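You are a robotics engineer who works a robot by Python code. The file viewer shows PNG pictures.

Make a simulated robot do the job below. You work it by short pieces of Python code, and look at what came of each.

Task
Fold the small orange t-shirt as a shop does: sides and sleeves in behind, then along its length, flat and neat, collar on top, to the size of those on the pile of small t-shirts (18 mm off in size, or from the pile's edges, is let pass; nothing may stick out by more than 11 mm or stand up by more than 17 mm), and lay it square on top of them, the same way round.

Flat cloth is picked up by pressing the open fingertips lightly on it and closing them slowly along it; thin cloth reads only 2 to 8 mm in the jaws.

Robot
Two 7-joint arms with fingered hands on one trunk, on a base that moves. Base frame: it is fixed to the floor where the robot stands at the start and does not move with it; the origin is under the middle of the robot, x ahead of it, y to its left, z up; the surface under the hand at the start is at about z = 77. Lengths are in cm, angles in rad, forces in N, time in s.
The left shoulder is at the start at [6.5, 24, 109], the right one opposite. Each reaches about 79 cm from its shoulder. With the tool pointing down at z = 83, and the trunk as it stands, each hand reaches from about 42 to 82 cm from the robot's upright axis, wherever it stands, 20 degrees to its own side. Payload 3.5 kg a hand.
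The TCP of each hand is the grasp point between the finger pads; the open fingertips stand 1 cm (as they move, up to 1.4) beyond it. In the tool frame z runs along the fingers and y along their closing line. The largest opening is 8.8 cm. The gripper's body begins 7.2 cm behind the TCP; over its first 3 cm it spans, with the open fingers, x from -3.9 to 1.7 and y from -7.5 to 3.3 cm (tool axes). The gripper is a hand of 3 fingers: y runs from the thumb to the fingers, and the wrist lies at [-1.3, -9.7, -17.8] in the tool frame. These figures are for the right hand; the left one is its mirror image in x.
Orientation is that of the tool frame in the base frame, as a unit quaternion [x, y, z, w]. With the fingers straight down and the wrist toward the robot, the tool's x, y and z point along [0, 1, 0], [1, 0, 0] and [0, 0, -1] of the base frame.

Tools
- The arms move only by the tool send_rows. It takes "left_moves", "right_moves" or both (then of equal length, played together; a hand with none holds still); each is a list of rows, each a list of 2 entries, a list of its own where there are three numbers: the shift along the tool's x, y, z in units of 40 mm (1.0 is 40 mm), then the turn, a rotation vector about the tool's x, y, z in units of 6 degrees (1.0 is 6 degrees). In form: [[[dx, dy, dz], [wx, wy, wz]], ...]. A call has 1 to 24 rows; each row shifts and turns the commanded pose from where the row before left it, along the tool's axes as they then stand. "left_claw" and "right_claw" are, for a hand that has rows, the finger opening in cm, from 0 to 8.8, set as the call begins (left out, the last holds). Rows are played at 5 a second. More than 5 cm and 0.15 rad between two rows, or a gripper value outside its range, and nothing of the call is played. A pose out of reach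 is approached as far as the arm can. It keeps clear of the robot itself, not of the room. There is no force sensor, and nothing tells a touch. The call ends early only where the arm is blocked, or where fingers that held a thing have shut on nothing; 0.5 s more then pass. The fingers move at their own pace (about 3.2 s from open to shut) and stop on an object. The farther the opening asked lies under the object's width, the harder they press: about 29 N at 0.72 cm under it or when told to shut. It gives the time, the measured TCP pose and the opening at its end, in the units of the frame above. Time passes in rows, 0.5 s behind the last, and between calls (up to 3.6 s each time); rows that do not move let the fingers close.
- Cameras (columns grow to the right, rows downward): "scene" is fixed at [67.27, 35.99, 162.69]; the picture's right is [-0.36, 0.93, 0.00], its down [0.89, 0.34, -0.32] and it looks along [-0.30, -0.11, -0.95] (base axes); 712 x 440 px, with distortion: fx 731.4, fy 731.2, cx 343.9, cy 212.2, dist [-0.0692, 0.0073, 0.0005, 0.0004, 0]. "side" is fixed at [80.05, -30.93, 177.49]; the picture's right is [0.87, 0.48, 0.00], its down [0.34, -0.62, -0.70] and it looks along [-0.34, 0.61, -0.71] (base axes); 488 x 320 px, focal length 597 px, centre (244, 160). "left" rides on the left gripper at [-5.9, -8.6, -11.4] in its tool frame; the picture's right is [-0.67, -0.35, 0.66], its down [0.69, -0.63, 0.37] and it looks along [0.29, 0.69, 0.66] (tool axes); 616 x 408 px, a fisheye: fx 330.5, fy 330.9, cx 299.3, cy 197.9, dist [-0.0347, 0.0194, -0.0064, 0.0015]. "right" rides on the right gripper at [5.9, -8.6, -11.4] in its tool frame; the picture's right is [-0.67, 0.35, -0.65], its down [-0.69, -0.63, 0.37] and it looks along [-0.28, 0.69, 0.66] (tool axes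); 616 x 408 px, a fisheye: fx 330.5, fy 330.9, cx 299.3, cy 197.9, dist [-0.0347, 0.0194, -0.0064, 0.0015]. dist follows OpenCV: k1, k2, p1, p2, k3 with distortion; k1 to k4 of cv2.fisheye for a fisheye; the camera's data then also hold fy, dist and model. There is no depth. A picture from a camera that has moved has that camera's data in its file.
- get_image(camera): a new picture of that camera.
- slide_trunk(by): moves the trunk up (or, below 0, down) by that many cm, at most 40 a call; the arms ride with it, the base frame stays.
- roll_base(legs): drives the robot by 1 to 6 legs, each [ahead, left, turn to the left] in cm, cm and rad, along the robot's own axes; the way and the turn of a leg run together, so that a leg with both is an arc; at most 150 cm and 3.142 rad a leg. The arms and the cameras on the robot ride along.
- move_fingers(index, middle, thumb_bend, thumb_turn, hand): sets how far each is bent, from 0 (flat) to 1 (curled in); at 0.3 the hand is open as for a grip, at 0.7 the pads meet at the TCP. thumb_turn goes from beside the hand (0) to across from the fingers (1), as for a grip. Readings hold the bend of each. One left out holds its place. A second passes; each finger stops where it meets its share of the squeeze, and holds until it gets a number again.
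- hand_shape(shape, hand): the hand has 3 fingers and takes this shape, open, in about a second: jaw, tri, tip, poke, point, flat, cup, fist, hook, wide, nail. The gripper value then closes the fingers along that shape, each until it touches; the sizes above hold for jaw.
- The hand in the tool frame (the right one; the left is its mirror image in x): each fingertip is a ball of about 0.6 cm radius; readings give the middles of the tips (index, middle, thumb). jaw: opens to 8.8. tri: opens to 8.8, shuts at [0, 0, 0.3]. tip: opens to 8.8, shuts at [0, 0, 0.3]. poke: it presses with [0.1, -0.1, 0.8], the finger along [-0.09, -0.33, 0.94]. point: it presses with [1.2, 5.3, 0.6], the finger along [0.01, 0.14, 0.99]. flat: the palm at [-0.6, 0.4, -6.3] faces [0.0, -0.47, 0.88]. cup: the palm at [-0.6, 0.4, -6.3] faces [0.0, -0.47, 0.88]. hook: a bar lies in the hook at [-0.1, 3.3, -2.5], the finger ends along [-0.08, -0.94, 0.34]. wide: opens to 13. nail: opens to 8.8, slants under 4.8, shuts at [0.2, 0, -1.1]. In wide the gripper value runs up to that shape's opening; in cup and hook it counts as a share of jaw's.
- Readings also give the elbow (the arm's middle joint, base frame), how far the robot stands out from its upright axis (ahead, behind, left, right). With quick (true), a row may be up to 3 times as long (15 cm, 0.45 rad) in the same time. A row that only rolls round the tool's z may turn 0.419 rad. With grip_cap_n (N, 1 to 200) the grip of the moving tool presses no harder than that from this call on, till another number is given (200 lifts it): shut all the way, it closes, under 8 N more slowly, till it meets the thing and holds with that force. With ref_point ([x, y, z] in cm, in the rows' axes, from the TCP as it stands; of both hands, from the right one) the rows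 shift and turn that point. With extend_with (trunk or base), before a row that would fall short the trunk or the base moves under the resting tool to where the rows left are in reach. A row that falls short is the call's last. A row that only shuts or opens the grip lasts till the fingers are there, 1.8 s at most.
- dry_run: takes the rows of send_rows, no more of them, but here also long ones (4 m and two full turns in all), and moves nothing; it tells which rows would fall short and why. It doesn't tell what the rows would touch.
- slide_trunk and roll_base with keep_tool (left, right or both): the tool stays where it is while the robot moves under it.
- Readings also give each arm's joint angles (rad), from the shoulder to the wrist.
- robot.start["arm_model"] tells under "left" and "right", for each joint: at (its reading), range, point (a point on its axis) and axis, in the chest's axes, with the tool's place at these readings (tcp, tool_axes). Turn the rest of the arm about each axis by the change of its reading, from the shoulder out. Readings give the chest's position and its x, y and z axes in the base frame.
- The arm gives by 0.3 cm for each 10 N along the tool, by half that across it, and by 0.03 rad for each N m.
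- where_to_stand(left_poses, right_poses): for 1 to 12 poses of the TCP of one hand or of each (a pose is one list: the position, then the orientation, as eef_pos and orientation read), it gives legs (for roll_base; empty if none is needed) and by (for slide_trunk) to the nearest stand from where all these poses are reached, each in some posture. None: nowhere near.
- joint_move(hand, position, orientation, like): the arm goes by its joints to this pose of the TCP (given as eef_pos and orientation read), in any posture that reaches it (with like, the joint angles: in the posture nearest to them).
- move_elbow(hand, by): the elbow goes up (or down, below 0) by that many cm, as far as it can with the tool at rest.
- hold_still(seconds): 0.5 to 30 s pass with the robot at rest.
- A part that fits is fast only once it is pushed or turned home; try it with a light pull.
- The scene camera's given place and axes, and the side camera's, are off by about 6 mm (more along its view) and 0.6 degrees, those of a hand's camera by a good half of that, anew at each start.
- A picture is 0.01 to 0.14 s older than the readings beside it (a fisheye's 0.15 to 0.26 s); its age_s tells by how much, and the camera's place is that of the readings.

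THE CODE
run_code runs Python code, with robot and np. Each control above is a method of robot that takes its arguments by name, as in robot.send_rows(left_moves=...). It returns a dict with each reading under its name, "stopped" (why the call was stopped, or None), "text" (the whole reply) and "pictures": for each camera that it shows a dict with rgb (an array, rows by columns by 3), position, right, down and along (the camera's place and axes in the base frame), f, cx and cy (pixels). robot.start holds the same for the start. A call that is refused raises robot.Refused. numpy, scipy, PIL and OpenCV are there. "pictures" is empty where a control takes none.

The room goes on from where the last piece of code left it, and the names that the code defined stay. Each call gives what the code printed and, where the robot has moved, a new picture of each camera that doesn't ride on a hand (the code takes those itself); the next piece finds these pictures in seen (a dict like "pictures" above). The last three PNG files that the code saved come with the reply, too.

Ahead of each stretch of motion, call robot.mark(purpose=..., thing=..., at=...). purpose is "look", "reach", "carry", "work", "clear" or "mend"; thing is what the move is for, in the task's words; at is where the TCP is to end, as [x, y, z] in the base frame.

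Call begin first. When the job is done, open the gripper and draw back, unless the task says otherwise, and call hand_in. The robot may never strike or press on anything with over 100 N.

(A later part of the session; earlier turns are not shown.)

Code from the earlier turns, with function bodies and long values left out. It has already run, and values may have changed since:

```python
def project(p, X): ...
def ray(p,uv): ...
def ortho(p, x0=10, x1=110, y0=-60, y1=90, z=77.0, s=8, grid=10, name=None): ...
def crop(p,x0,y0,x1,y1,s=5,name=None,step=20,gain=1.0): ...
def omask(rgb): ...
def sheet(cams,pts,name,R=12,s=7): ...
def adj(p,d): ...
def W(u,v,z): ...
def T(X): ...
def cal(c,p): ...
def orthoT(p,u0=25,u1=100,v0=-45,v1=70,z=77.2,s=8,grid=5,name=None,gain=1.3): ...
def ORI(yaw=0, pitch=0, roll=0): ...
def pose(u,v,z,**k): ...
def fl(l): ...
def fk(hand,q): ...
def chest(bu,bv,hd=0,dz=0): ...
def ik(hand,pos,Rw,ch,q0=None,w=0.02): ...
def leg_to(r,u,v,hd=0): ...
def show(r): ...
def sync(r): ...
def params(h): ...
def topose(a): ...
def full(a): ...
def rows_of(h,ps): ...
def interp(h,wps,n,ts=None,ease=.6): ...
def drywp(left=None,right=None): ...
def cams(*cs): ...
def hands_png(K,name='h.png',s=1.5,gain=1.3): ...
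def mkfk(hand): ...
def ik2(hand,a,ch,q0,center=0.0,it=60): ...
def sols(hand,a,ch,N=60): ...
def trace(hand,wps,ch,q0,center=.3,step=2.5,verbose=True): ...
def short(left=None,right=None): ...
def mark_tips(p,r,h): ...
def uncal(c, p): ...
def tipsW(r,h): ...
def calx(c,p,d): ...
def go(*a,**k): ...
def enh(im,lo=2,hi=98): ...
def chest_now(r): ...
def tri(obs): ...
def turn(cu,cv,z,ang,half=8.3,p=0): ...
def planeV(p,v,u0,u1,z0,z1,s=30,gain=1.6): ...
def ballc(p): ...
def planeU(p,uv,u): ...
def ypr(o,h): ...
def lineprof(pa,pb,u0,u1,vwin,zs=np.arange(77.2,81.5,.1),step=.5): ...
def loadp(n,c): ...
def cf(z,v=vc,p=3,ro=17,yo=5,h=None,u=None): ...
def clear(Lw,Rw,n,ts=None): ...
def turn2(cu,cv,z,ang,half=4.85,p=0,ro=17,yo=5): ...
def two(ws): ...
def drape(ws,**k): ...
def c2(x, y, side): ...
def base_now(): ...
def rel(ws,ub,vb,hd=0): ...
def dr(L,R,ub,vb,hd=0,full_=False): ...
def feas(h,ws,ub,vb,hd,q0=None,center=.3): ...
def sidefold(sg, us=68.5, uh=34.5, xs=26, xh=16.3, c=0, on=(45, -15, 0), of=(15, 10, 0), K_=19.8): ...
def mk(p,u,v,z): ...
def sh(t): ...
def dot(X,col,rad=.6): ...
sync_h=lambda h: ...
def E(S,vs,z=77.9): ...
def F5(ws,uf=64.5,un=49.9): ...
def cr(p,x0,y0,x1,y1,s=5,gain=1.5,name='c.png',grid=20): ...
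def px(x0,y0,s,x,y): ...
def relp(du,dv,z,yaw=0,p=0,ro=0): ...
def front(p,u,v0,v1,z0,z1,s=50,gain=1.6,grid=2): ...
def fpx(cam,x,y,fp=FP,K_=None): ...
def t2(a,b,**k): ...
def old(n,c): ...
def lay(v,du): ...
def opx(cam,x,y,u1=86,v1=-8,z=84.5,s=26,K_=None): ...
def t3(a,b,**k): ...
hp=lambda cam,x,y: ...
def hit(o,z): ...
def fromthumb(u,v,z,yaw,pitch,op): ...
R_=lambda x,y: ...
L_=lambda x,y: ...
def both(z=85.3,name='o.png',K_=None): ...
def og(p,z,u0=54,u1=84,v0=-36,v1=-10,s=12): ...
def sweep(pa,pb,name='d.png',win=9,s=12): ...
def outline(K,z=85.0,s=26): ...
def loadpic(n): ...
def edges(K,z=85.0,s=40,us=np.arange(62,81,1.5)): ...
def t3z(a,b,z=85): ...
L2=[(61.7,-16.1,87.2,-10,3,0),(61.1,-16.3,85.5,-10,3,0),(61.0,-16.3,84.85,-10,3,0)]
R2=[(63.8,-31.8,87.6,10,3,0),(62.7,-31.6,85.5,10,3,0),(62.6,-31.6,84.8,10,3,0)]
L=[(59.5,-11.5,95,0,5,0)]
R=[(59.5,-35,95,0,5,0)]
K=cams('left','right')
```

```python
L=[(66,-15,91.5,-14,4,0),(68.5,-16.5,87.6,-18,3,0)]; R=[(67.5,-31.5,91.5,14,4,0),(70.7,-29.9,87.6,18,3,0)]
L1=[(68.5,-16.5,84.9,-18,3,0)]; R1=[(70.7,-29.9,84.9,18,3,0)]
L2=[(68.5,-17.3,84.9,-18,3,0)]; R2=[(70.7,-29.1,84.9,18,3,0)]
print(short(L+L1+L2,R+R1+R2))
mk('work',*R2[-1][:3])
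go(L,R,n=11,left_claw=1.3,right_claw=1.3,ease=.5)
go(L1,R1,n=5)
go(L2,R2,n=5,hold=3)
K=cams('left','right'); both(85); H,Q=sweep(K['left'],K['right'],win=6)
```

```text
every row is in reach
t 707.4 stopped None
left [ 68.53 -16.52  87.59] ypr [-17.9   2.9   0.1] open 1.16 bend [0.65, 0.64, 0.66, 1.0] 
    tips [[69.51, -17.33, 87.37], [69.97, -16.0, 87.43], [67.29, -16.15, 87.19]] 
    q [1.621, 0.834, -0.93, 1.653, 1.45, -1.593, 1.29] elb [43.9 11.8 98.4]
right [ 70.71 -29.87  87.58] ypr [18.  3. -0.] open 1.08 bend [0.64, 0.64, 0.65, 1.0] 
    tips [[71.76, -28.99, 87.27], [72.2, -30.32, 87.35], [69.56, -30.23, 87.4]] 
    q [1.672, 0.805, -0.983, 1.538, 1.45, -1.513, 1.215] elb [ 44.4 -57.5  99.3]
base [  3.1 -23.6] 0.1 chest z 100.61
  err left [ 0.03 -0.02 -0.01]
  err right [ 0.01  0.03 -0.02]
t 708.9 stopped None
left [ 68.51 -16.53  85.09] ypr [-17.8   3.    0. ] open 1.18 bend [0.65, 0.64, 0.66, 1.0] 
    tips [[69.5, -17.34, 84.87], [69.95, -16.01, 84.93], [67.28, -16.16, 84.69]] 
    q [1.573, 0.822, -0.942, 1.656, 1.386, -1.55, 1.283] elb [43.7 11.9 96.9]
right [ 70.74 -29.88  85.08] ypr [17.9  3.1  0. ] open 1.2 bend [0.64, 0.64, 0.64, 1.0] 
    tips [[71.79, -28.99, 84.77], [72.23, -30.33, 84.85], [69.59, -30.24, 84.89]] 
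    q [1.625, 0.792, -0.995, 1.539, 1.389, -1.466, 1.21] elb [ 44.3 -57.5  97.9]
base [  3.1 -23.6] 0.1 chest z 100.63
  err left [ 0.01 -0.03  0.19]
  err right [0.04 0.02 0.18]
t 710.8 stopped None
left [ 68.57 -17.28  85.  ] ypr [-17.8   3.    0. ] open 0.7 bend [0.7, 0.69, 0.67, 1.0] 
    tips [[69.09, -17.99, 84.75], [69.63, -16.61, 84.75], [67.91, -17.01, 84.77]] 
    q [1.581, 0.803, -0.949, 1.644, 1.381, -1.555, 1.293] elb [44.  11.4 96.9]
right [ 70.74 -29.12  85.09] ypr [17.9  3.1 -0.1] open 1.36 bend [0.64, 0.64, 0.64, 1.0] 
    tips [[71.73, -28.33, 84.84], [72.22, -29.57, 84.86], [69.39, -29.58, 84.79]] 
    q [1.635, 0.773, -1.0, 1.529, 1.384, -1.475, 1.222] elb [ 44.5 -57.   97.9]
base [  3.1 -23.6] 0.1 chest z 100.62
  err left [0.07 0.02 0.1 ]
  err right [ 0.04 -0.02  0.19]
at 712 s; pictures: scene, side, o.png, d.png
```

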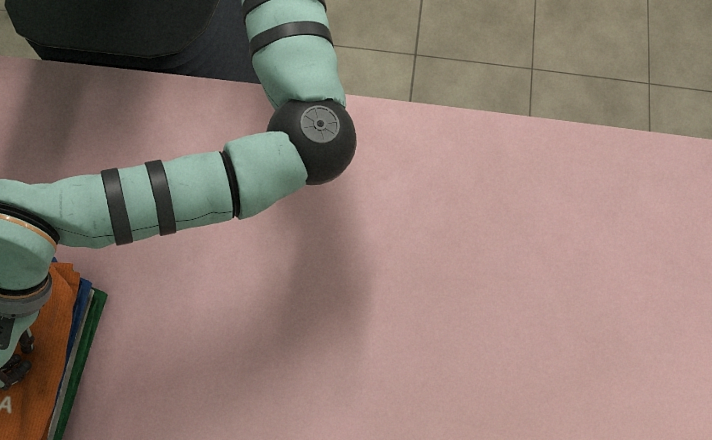

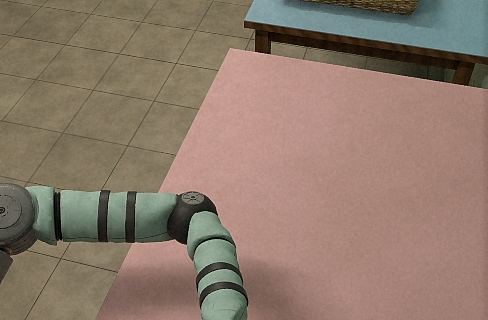

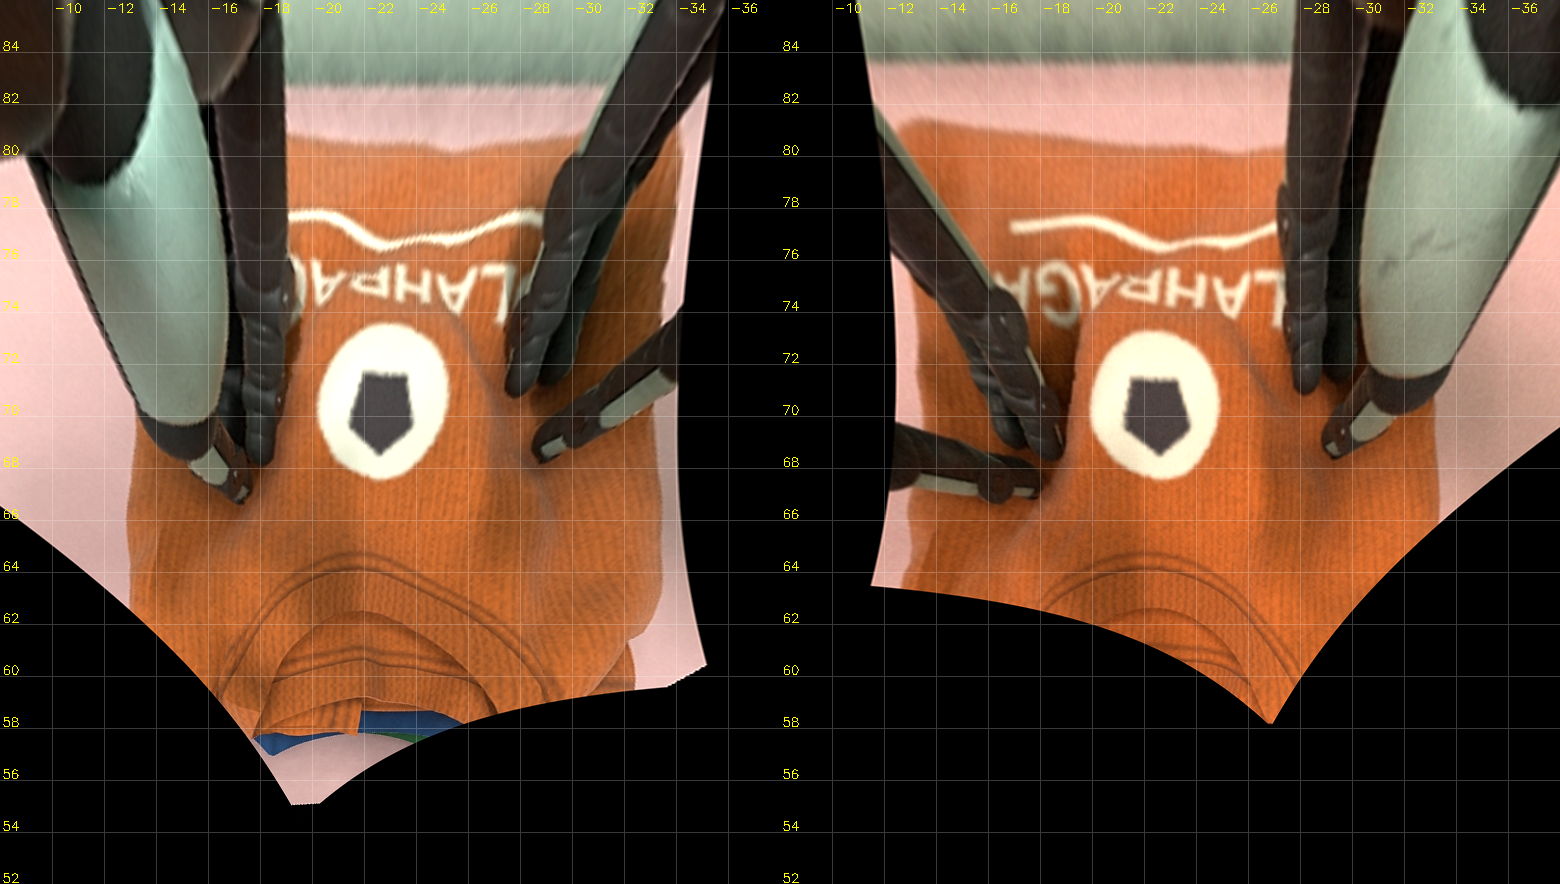

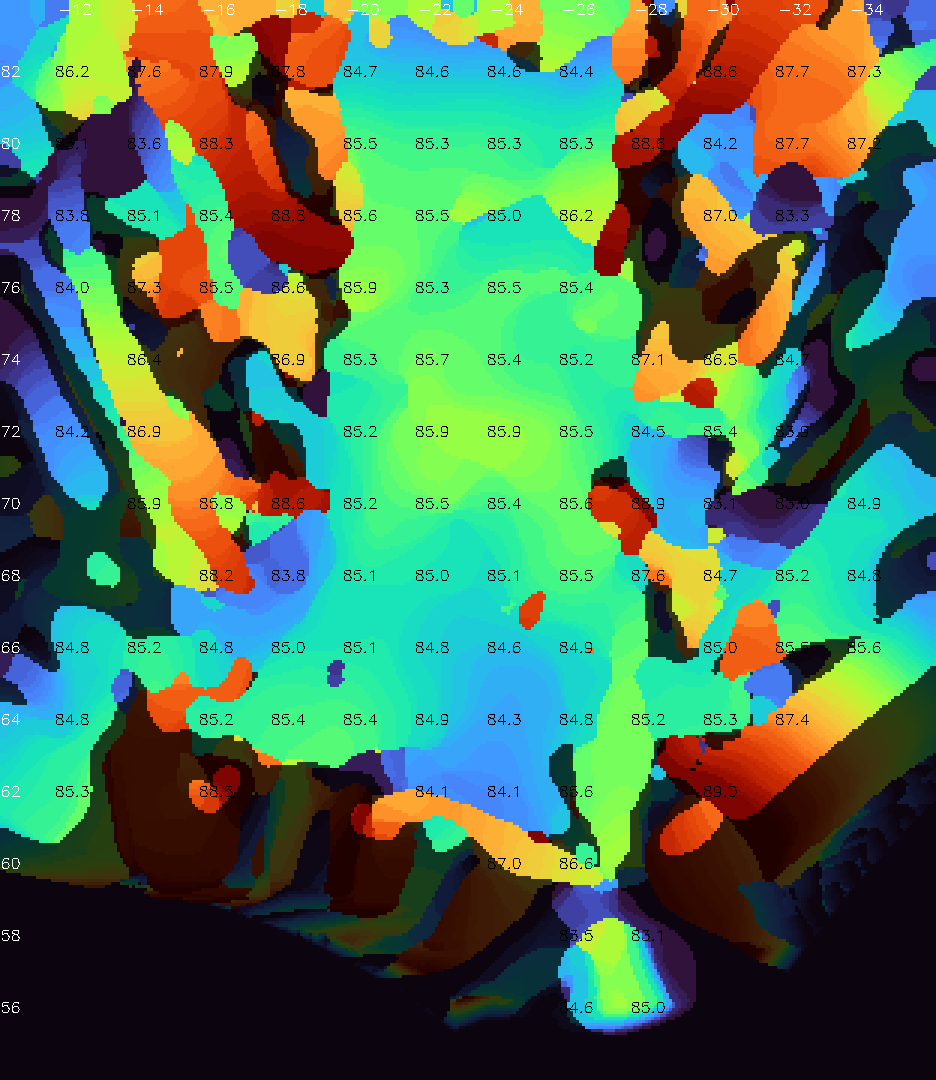

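```python
mk('clear',70.7,-29.1,88.5)
go([(68.5,-17.3,88.5,-18,3,0)],[(70.7,-29.1,88.5,18,3,0)],n=6,ease=.5)
K=cams('left','right'); both(85); H,Q=sweep(K['left'],K['right'],win=6)
```

```text
t 713.7 stopped None
left [ 68.59 -17.32  88.51] ypr [-17.8   2.9   0.1] open 1.4 bend [0.65, 0.64, 0.64, 1.0] 
    tips [[69.55, -18.11, 88.29], [70.13, -16.74, 88.36], [67.35, -16.85, 88.23]] 
    q [1.648, 0.815, -0.93, 1.634, 1.466, -1.614, 1.302] elb [44.2 11.1 98.9]
right [ 70.8  -29.11  88.57] ypr [17.9  3.  -0. ] open 1.36 bend [0.64, 0.64, 0.63, 1.0] 
    tips [[71.79, -28.33, 88.32], [72.29, -29.57, 88.34], [69.45, -29.57, 88.27]] 
    q [1.696, 0.785, -0.979, 1.517, 1.464, -1.534, 1.223] elb [ 44.7 -56.7  99.8]
base [  3.1 -23.6] 0.1 chest z 100.61
  err left [ 0.09 -0.02  0.01]
  err right [ 0.1  -0.01  0.07]
at 714 s; pictures: scene, side, o.png, d.png
```

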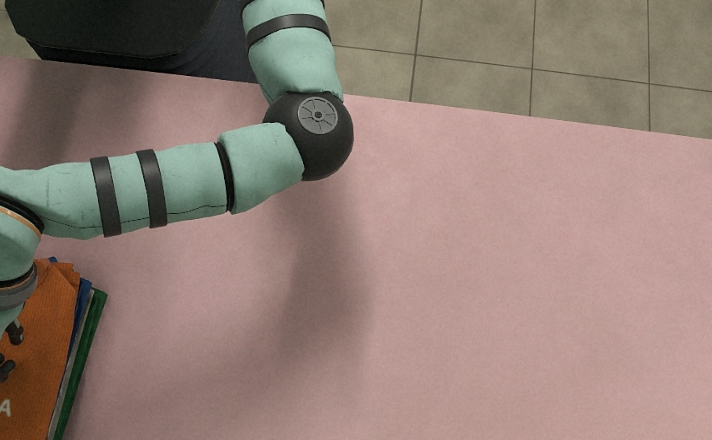

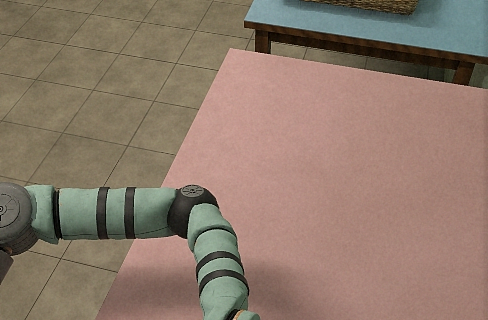

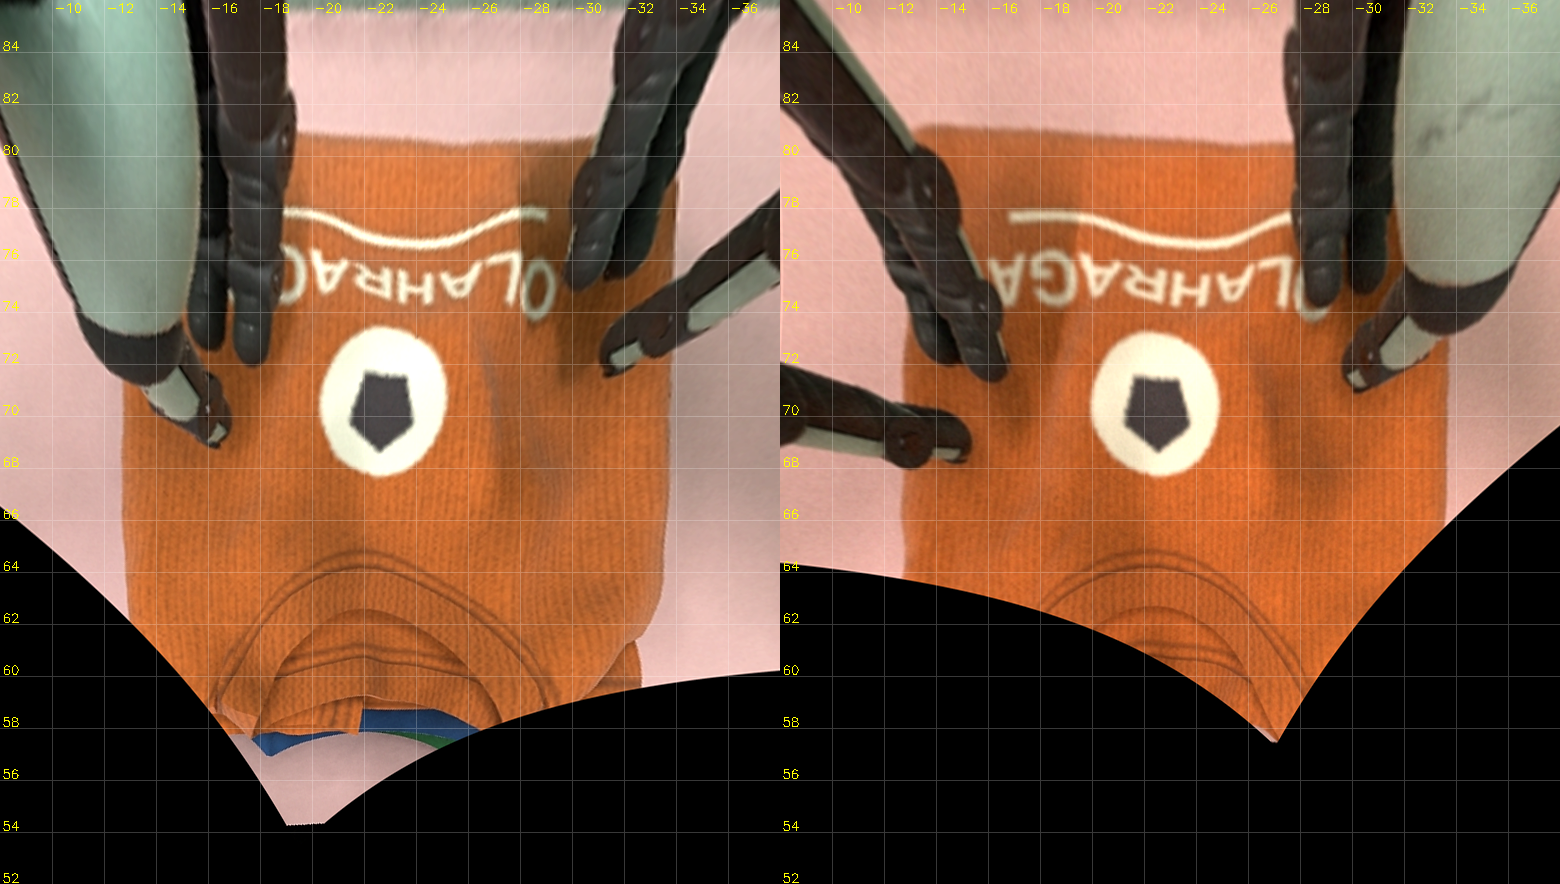

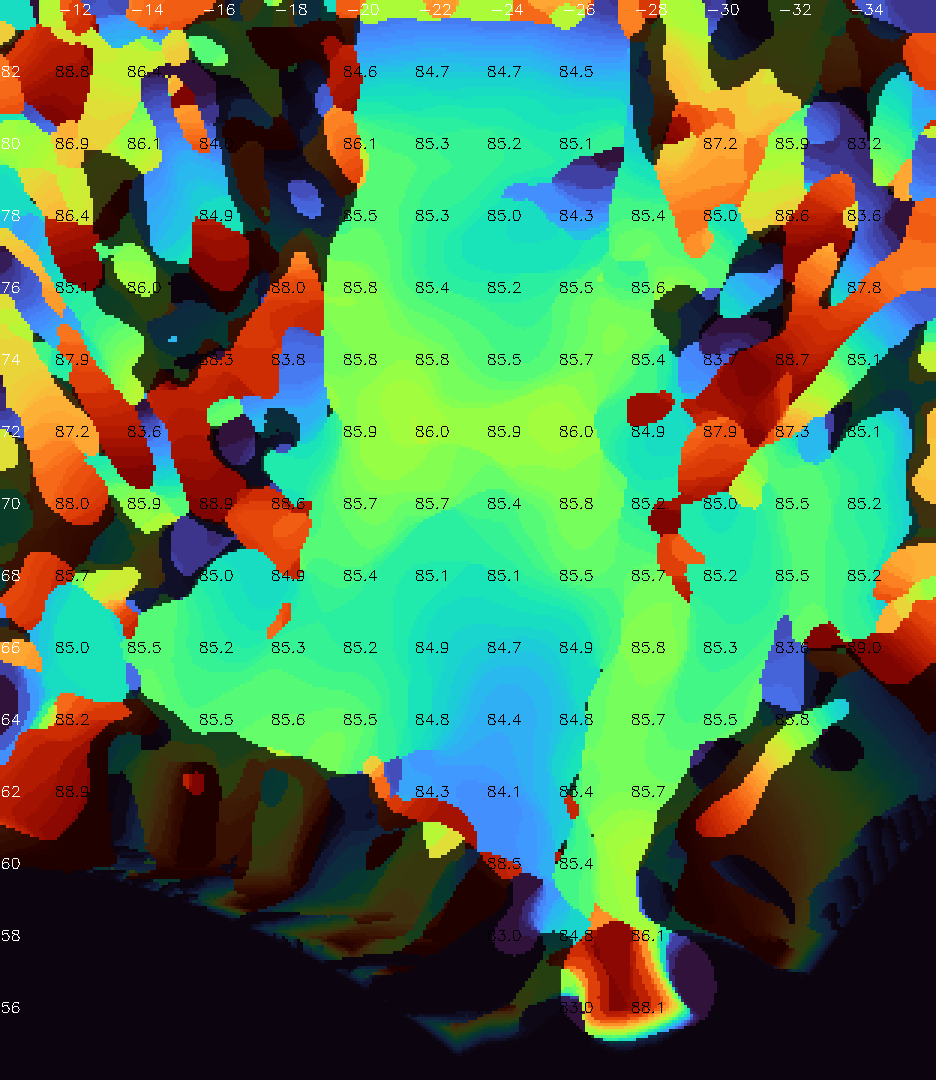

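```python
L1=[(69.3,-16.3,87.0,-20,3,0),(69.3,-16.3,84.85,-20,3,0)]; R1=[(71.6,-30.1,87.0,20,3,0),(71.6,-30.1,84.85,20,3,0)]
L2=[(69.3,-17.65,84.85,-20,3,0)]; R2=[(71.6,-28.75,84.85,20,3,0)]
mk('work',*R2[-1][:3])
go(L1,R1,n=7)
go(L2,R2,n=7,hold=3)
Ka=cams('left','right'); both(85,name='a.png',K_=Ka)
go([(69.3,-17.65,88,-20,3,0)],[(71.6,-28.75,88,20,3,0)],n=5,ease=.4)
mk('reach',60.5,-33.5,94.5)
go([(66,-15,92,-10,4,0),(59.5,-11.5,95,0,5,0)],[(67,-31,92,10,4,0),(60,-34,94.5,0,5,0)],n=10,ease=.5)
K=cams('left','right'); both(85); outline(K); H,Q=sweep(K['left'],K['right'],win=7)
```

```text
t 715.5 stopped None
left [ 69.33 -16.31  85.02] ypr [-20.    2.8   0.1] open 1.44 bend [0.65, 0.64, 0.64, 1.0] 
    tips [[70.26, -17.13, 84.8], [70.86, -15.92, 84.71], [68.11, -15.79, 84.74]] 
    q [1.566, 0.815, -0.923, 1.611, 1.396, -1.513, 1.189] elb [43.7 11.8 96.7]
right [ 71.63 -30.05  85.08] ypr [20.1  3.2  0. ] open 1.36 bend [0.64, 0.64, 0.63, 1.0] 
    tips [[72.6, -29.23, 84.84], [73.14, -30.45, 84.85], [70.41, -30.5, 84.84]] 
    q [1.618, 0.782, -0.974, 1.491, 1.396, -1.431, 1.112] elb [ 44.3 -57.3  97.6]
base [  3.1 -23.6] 0.1 chest z 100.64
  err left [ 0.03 -0.01  0.17]
  err right [0.03 0.05 0.23]
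t 718.2 stopped None
left [ 69.39 -17.58  85.04] ypr [-20.    2.8   0.1] open 1.32 bend [0.64, 0.64, 0.64, 1.0] 
    tips [[70.32, -18.4, 84.82], [70.87, -17.02, 84.78], [68.15, -17.24, 84.79]] 
    q [1.581, 0.782, -0.934, 1.592, 1.386, -1.522, 1.208] elb [44.1 10.8 96.7]
right [ 71.66 -28.73  85.07] ypr [20.1  3.  -0.1] open 1.36 bend [0.64, 0.64, 0.64, 1.0] 
    tips [[72.62, -27.91, 84.82], [73.17, -29.13, 84.84], [70.44, -29.18, 84.83]] 
    q [1.634, 0.747, -0.981, 1.47, 1.388, -1.442, 1.129] elb [ 44.7 -56.3  97.6]
base [  3.1 -23.6] 0.1 chest z 100.62
  err left [0.09 0.07 0.19]
  err right [0.06 0.02 0.22]
t 720.4 stopped None
left [ 69.39 -17.65  88.08] ypr [-20.    2.8  -0. ] open 1.52 bend [0.64, 0.64, 0.63, 1.0] 
    tips [[70.4, -18.51, 87.8], [70.94, -17.26, 87.84], [68.17, -17.21, 87.83]] 
    q [1.639, 0.792, -0.918, 1.587, 1.461, -1.578, 1.218] elb [44.4 10.5 98.4]
right [ 71.72 -28.77  88.08] ypr [20.1  3.1 -0. ] open 1.44 bend [0.64, 0.64, 0.64, 1.0] 
    tips [[72.68, -27.95, 87.83], [73.26, -29.18, 87.82], [70.5, -29.21, 87.84]] 
    q [1.686, 0.759, -0.963, 1.463, 1.456, -1.496, 1.134] elb [ 44.9 -56.1  99.3]
base [  3.1 -23.6] 0.1 chest z 100.61
  err left [0.09 0.   0.08]
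  err right [ 0.12 -0.02  0.08]
t 722.8 stopped None
left [ 59.56 -11.42  95.01] ypr [0.2 5.  0.3] open 1.52 bend [0.64, 0.64, 0.63, 1.0] 
    tips [[60.82, -11.88, 94.78], [60.77, -10.55, 94.8], [58.28, -11.43, 94.71]] 
    q [1.817, 1.101, -1.0, 2.068, 1.758, -1.981, 1.977] elb [ 40.8  16.8 105.9]
right [ 60.13 -34.    94.59] ypr [0.  5.3 0.1] open 1.44 bend [0.64, 0.64, 0.64, 1.0] 
    tips [[61.32, -33.55, 94.39], [61.44, -34.91, 94.38], [58.84, -33.99, 94.3]] 
    q [1.852, 1.068, -1.056, 2.04, 1.723, -1.939, 1.981] elb [ 41.4 -62.7 106.3]
base [  3.1 -23.6] 0.1 chest z 100.61
  err left [0.06 0.08 0.01]
  err right [0.13 0.   0.09]
left [ 49.6 -17.3 105.8]
 u [59. 61. 63. 65. 67. 69. 71. 73. 75. 77. 79.]
 L [-13.81 -13.31 -13.08 -12.81 -12.85 -12.96 -12.88 -12.77 -12.73 -12.62
 -12.62]
 R [-32.19 -32.08 -32.62 -32.65 -32.62 -32.5  -32.5  -32.54 -32.65 -32.96
 -33.  ]
 v [-14.5 -16.5 -18.5 -20.5 -22.5 -24.5 -26.5 -28.5 -30.5 -32.5]
 F [80.58 80.54 80.46 80.35 80.23 80.   80.15 80.12 80.38 80.85]
 N [58.12 57.23 57.27 57.31 58.12 58.19 57.38 57.77 57.96 62.58]
right [ 51.  -28.2 105. ]
 u [59. 61. 63. 65. 67. 69. 71. 73. 75. 77. 79.]
 L [-16.   -13.77 -13.23 -13.31 -13.27 -13.54 -13.5  -13.46 -13.31 -13.15
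 -13.  ]
 R [-32.88 -32.88 -32.88 -33.   -33.04 -33.35 -33.38 -33.42 -33.27 -33.27
 -33.35]
 v [-14.5 -16.5 -18.5 -20.5 -22.5 -24.5 -26.5 -28.5 -30.5 -32.5]
 F [80.69 80.62 80.62 80.46 80.35 80.19 80.15 80.19 80.35 80.96]
 N [60.23 58.65 57.27 57.31 58.15 58.19 57.77 57.88 57.62 57.88]
at 723 s; pictures: scene, side, a.png, o.png, d.png
```

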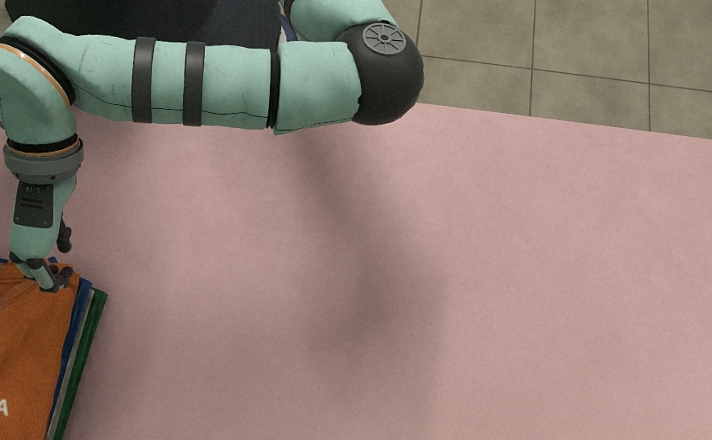

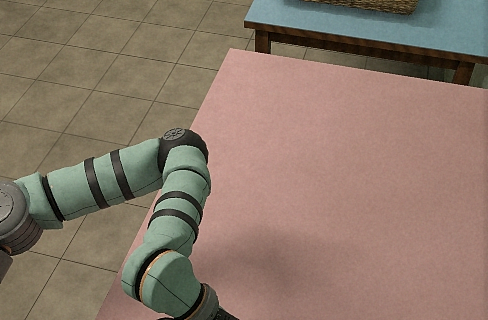

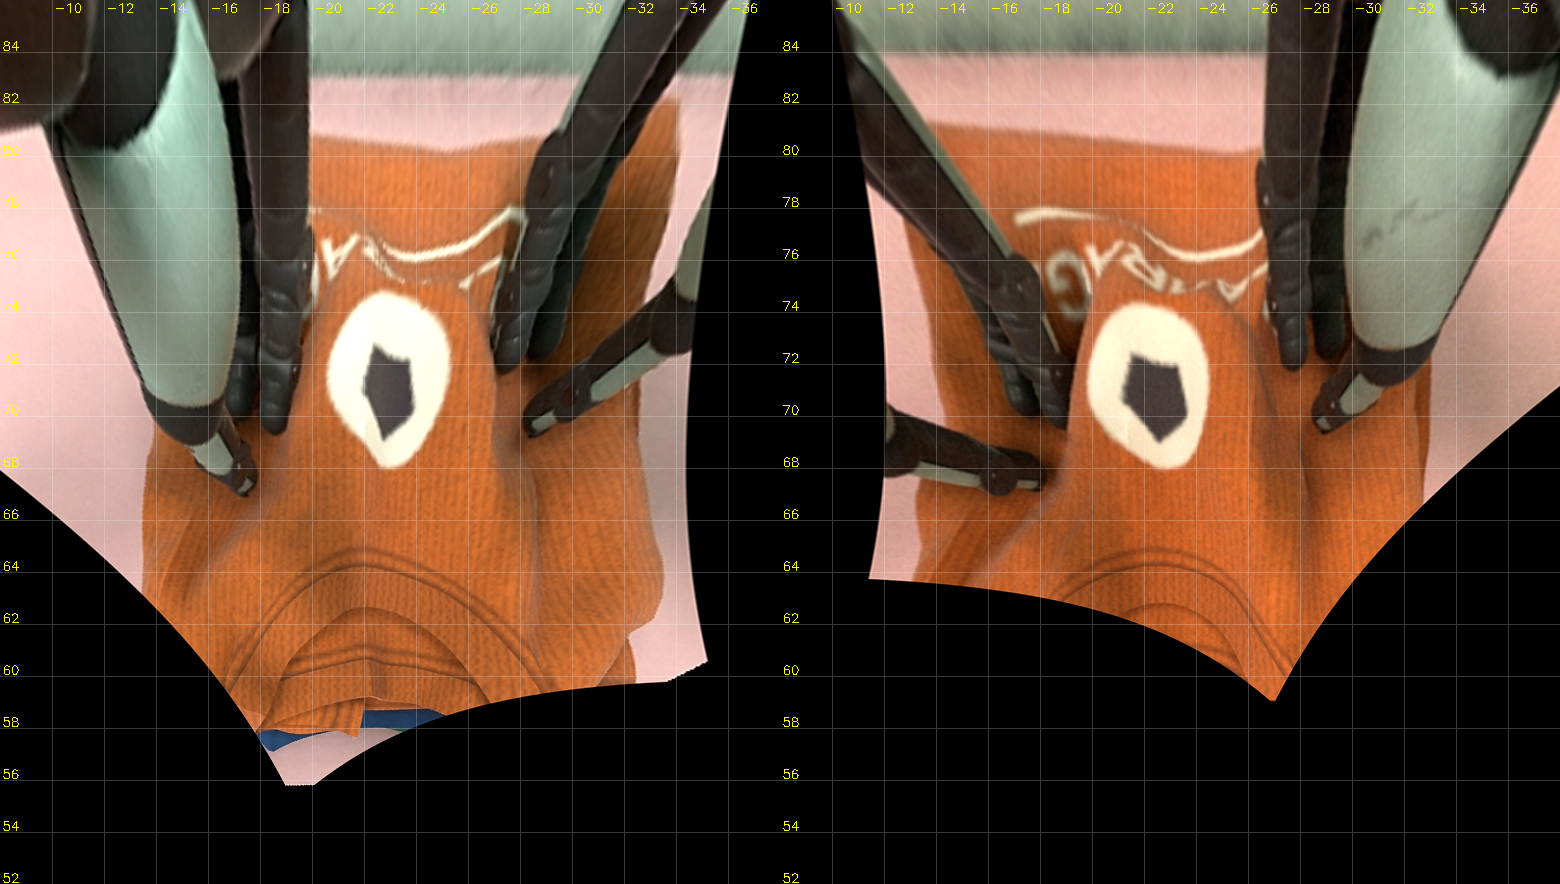

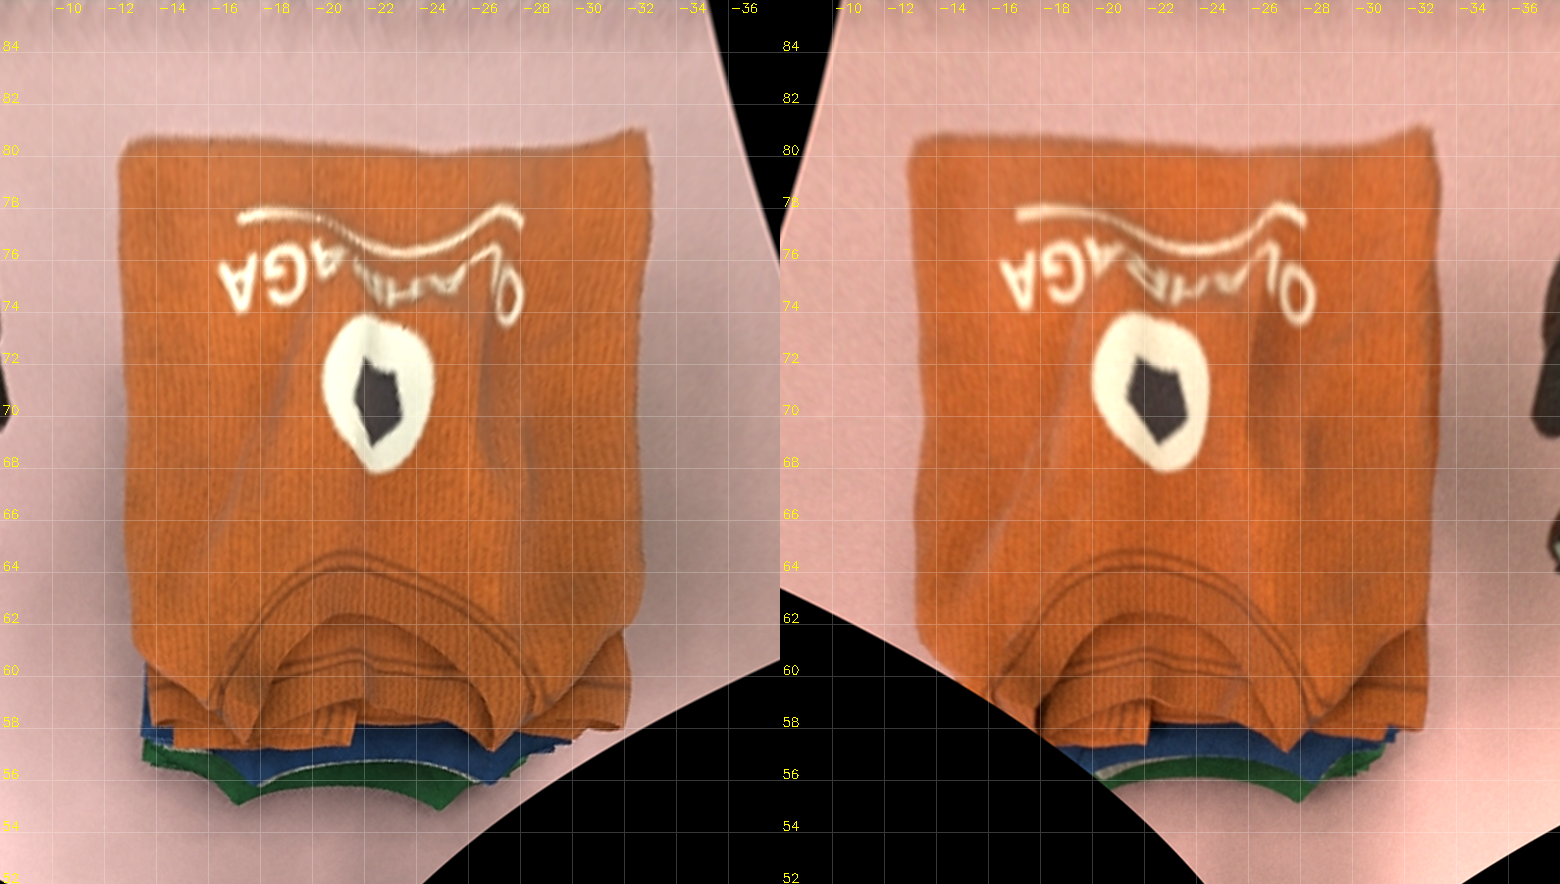

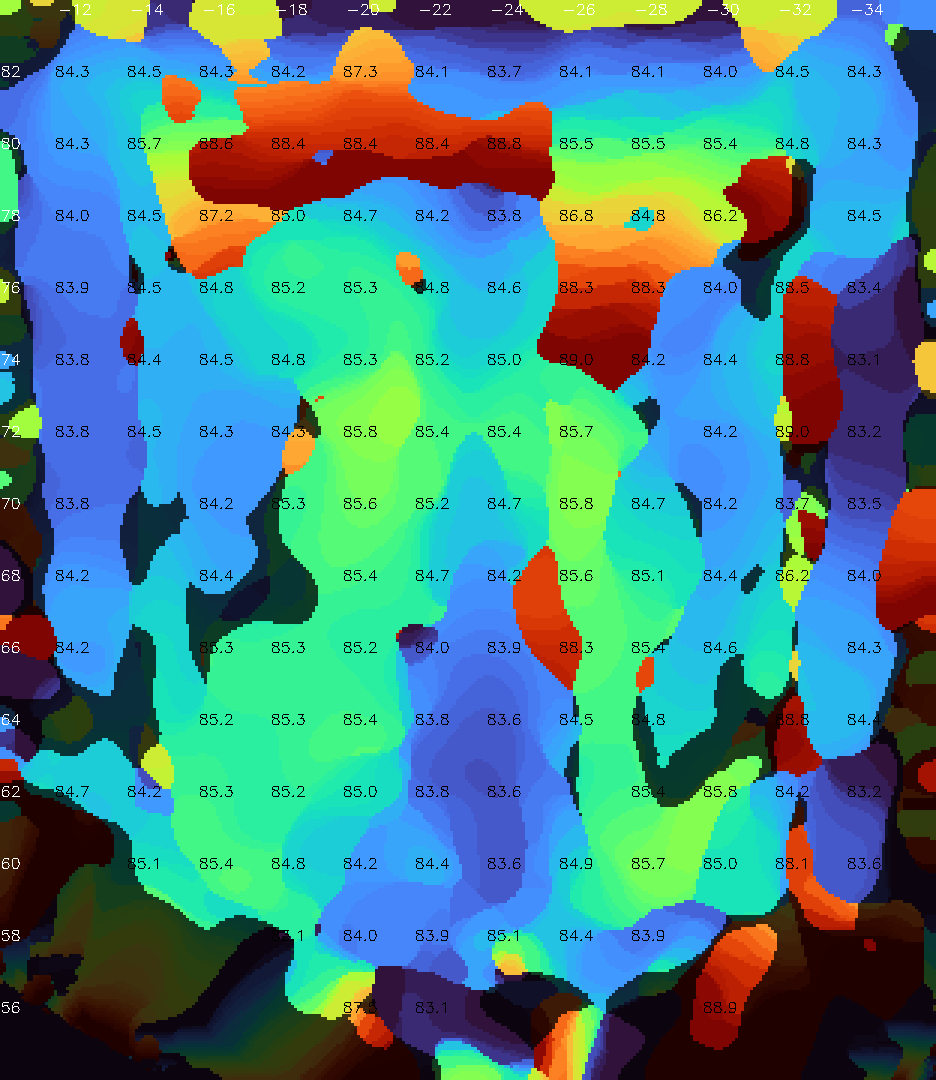

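```python
L=[(68,-16.5,92,-15,4,0),(71.9,-20.3,88.2,-22,3,0)]; R=[(61,-31,91,3,4,0),(61.3,-29.2,88.3,5,3,0)]
L1=[(71.9,-20.25,87.2,-22,3,0),(71.9,-20.1,86.3,-22,3,0),(71.9,-20.0,86.05,-22,3,0)]; R1=[(61.2,-29.2,87.2,5,3,0),(60.85,-29.5,85.5,5,3,0),(60.8,-29.5,84.85,5,3,0)]
print(short(L+L1,R+R1))
mk('work',*R1[-1][:3])
go(L,R,n=11,left_claw=3.0,ease=.5)
go(L1,R1,n=8,ease=.3,hold=3)
Ka=cams('left','right'); hands_png(Ka,'h.png',gain=1.6)
go([(71.9,-20.0,88.8,-22,3,0)],[(60.8,-29.5,88.3,5,3,0)],n=5,ease=.4)
K=cams('left','right'); both(85.5)
```

```text
every row is in reach
t 725.5 stopped None
left [ 72.02 -20.34  88.18] ypr [-21.9   2.9  -0.2] open 3.16 bend [0.57, 0.56, 0.54, 1.0] 
    tips [[73.82, -21.57, 88.01], [74.31, -20.3, 88.0], [69.91, -19.57, 87.83]] 
    q [1.684, 0.679, -0.918, 1.4, 1.436, -1.522, 1.098] elb [45.5  7.1 98.5]
right [ 61.39 -29.18  88.4 ] ypr [ 5.2  3.3 -0.2] open 1.44 bend [0.64, 0.64, 0.64, 1.0] 
    tips [[62.53, -28.63, 88.16], [62.77, -29.98, 88.15], [60.09, -29.29, 88.16]] 
    q [1.759, 0.897, -1.105, 1.95, 1.548, -1.848, 1.908] elb [ 43.8 -59.1 102.3]
base [  3.1 -23.6] 0.1 chest z 100.61
  err left [ 0.12 -0.04 -0.02]
  err right [0.09 0.02 0.1 ]
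t 728.1 stopped None
left [ 72.   -20.03  86.08] ypr [-21.8   3.   -0.2] open 3.16 bend [0.57, 0.56, 0.54, 1.0] 
    tips [[73.81, -21.26, 85.91], [74.29, -19.99, 85.91], [69.89, -19.27, 85.72]] 
    q [1.642, 0.681, -0.927, 1.414, 1.393, -1.485, 1.091] elb [45.3  7.4 97.3]
right [ 60.9  -29.51  85.04] ypr [ 5.2  3.3 -0.2] open 1.24 bend [0.63, 0.64, 0.63, 1.0] 
    tips [[62.07, -28.93, 84.72], [62.24, -30.28, 84.65], [59.61, -29.63, 84.8]] 
    q [1.686, 0.895, -1.129, 1.984, 1.452, -1.813, 1.925] elb [ 43.6 -59.6 100.2]
base [  3.1 -23.6] 0.1 chest z 100.61
  err left [ 0.1  -0.03  0.03]
  err right [ 0.1  -0.01  0.19]
t 730.2 stopped None
left [ 72.   -19.97  88.85] ypr [-21.8   3.   -0.2] open 3.16 bend [0.57, 0.56, 0.54, 1.0] 
    tips [[73.8, -21.2, 88.68], [74.29, -19.93, 88.68], [69.88, -19.21, 88.49]] 
    q [1.689, 0.689, -0.909, 1.405, 1.452, -1.536, 1.098] elb [45.5  7.3 98.8]
right [ 60.9  -29.49  88.39] ypr [ 5.2  3.3 -0.2] open 1.24 bend [0.65, 0.64, 0.64, 1.0] 
    tips [[62.03, -28.91, 88.17], [62.24, -30.26, 88.0], [59.63, -29.49, 87.97]] 
    q [1.758, 0.911, -1.107, 1.974, 1.553, -1.852, 1.922] elb [ 43.6 -59.5 102.4]
base [  3.1 -23.6] 0.1 chest z 100.61
  err left [0.1  0.03 0.05]
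  err right [0.1  0.01 0.09]
at 730 s; pictures: scene, side, h.png, o.png
```

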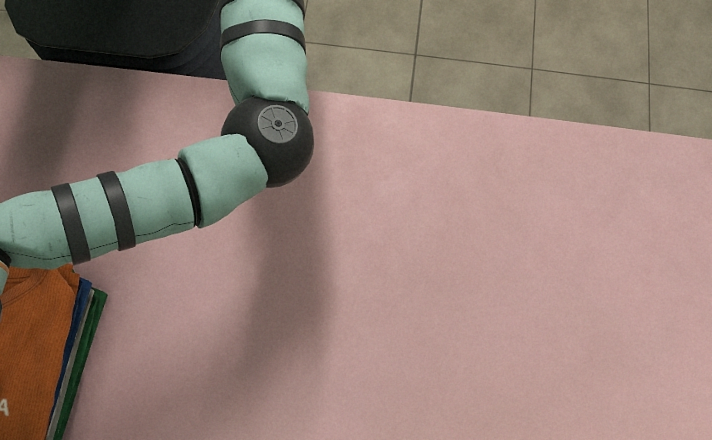

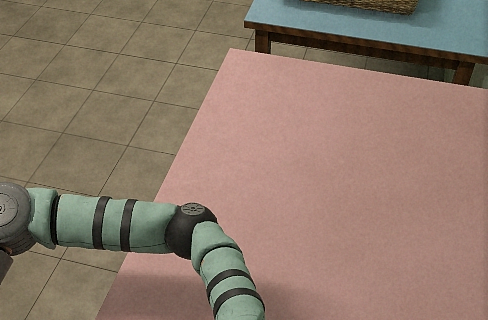

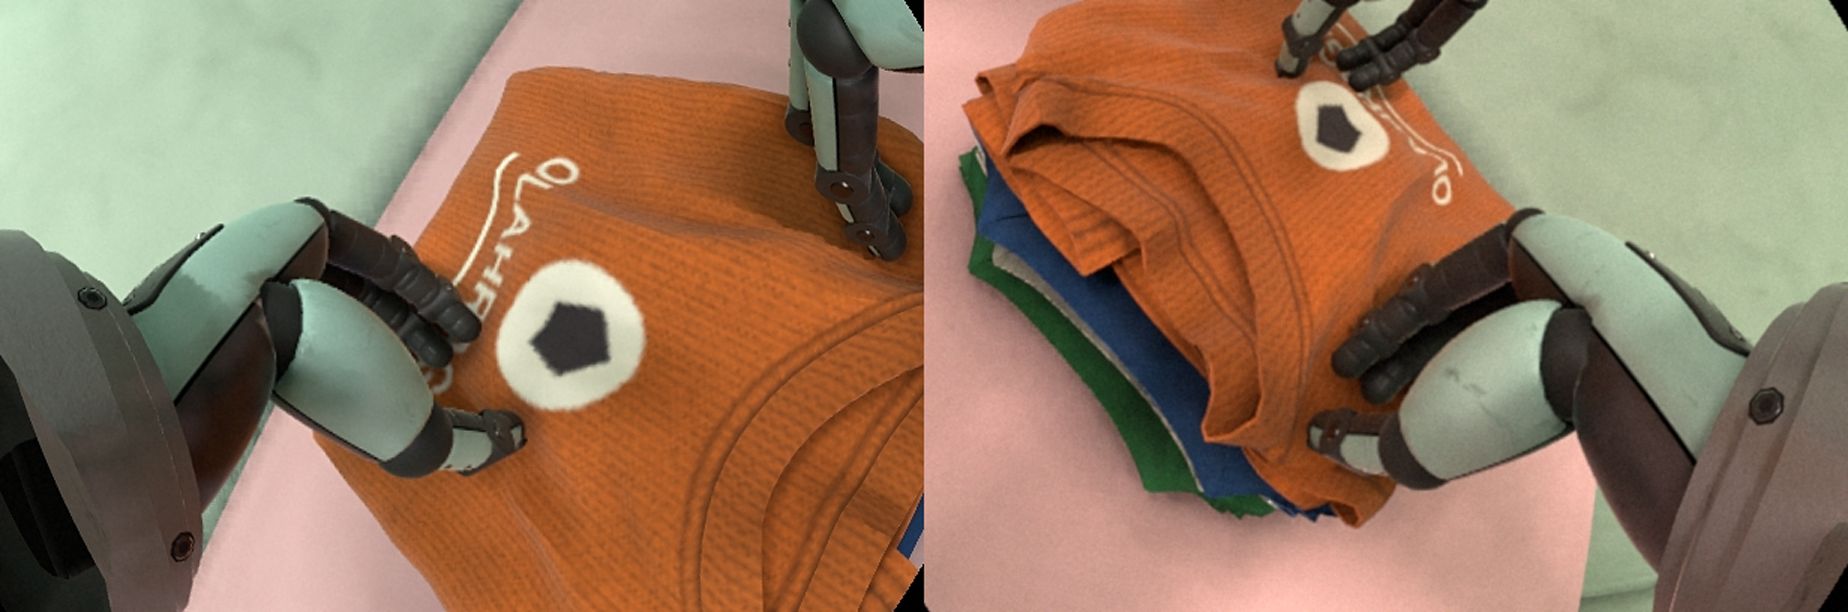

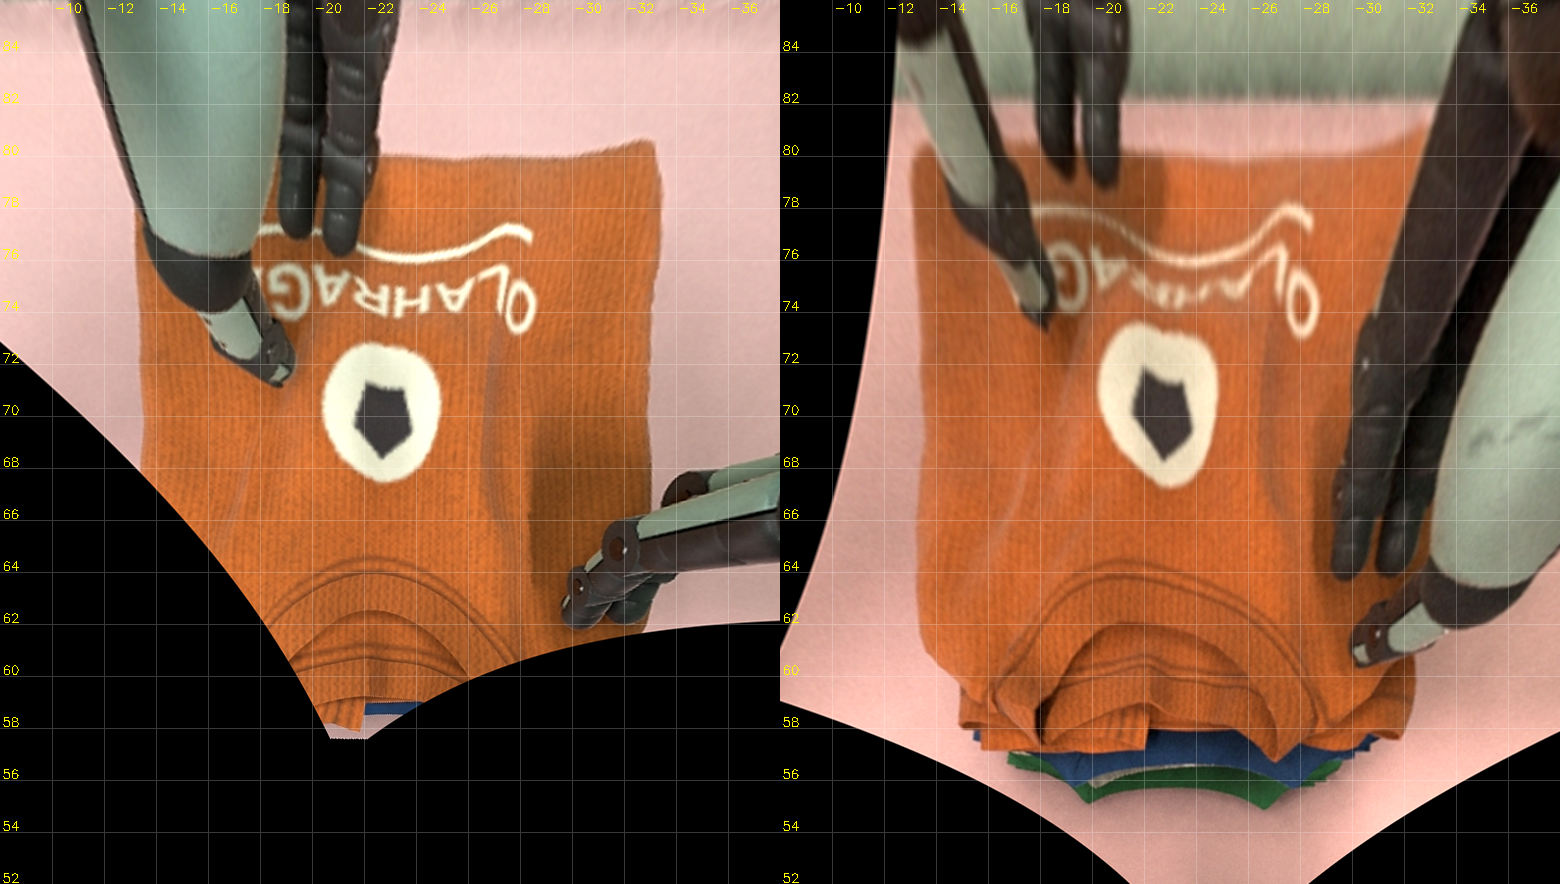

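```python
H,Q=sweep(K['left'],K['right'],win=6)
print(T(K['left']['position']),T(K['right']['position']))
```

```text
[ 60.89925795 -21.76980402 100.06886483] [ 51.67231604 -24.44823457  99.10109834]
at 730 s; pictures: d.png
```

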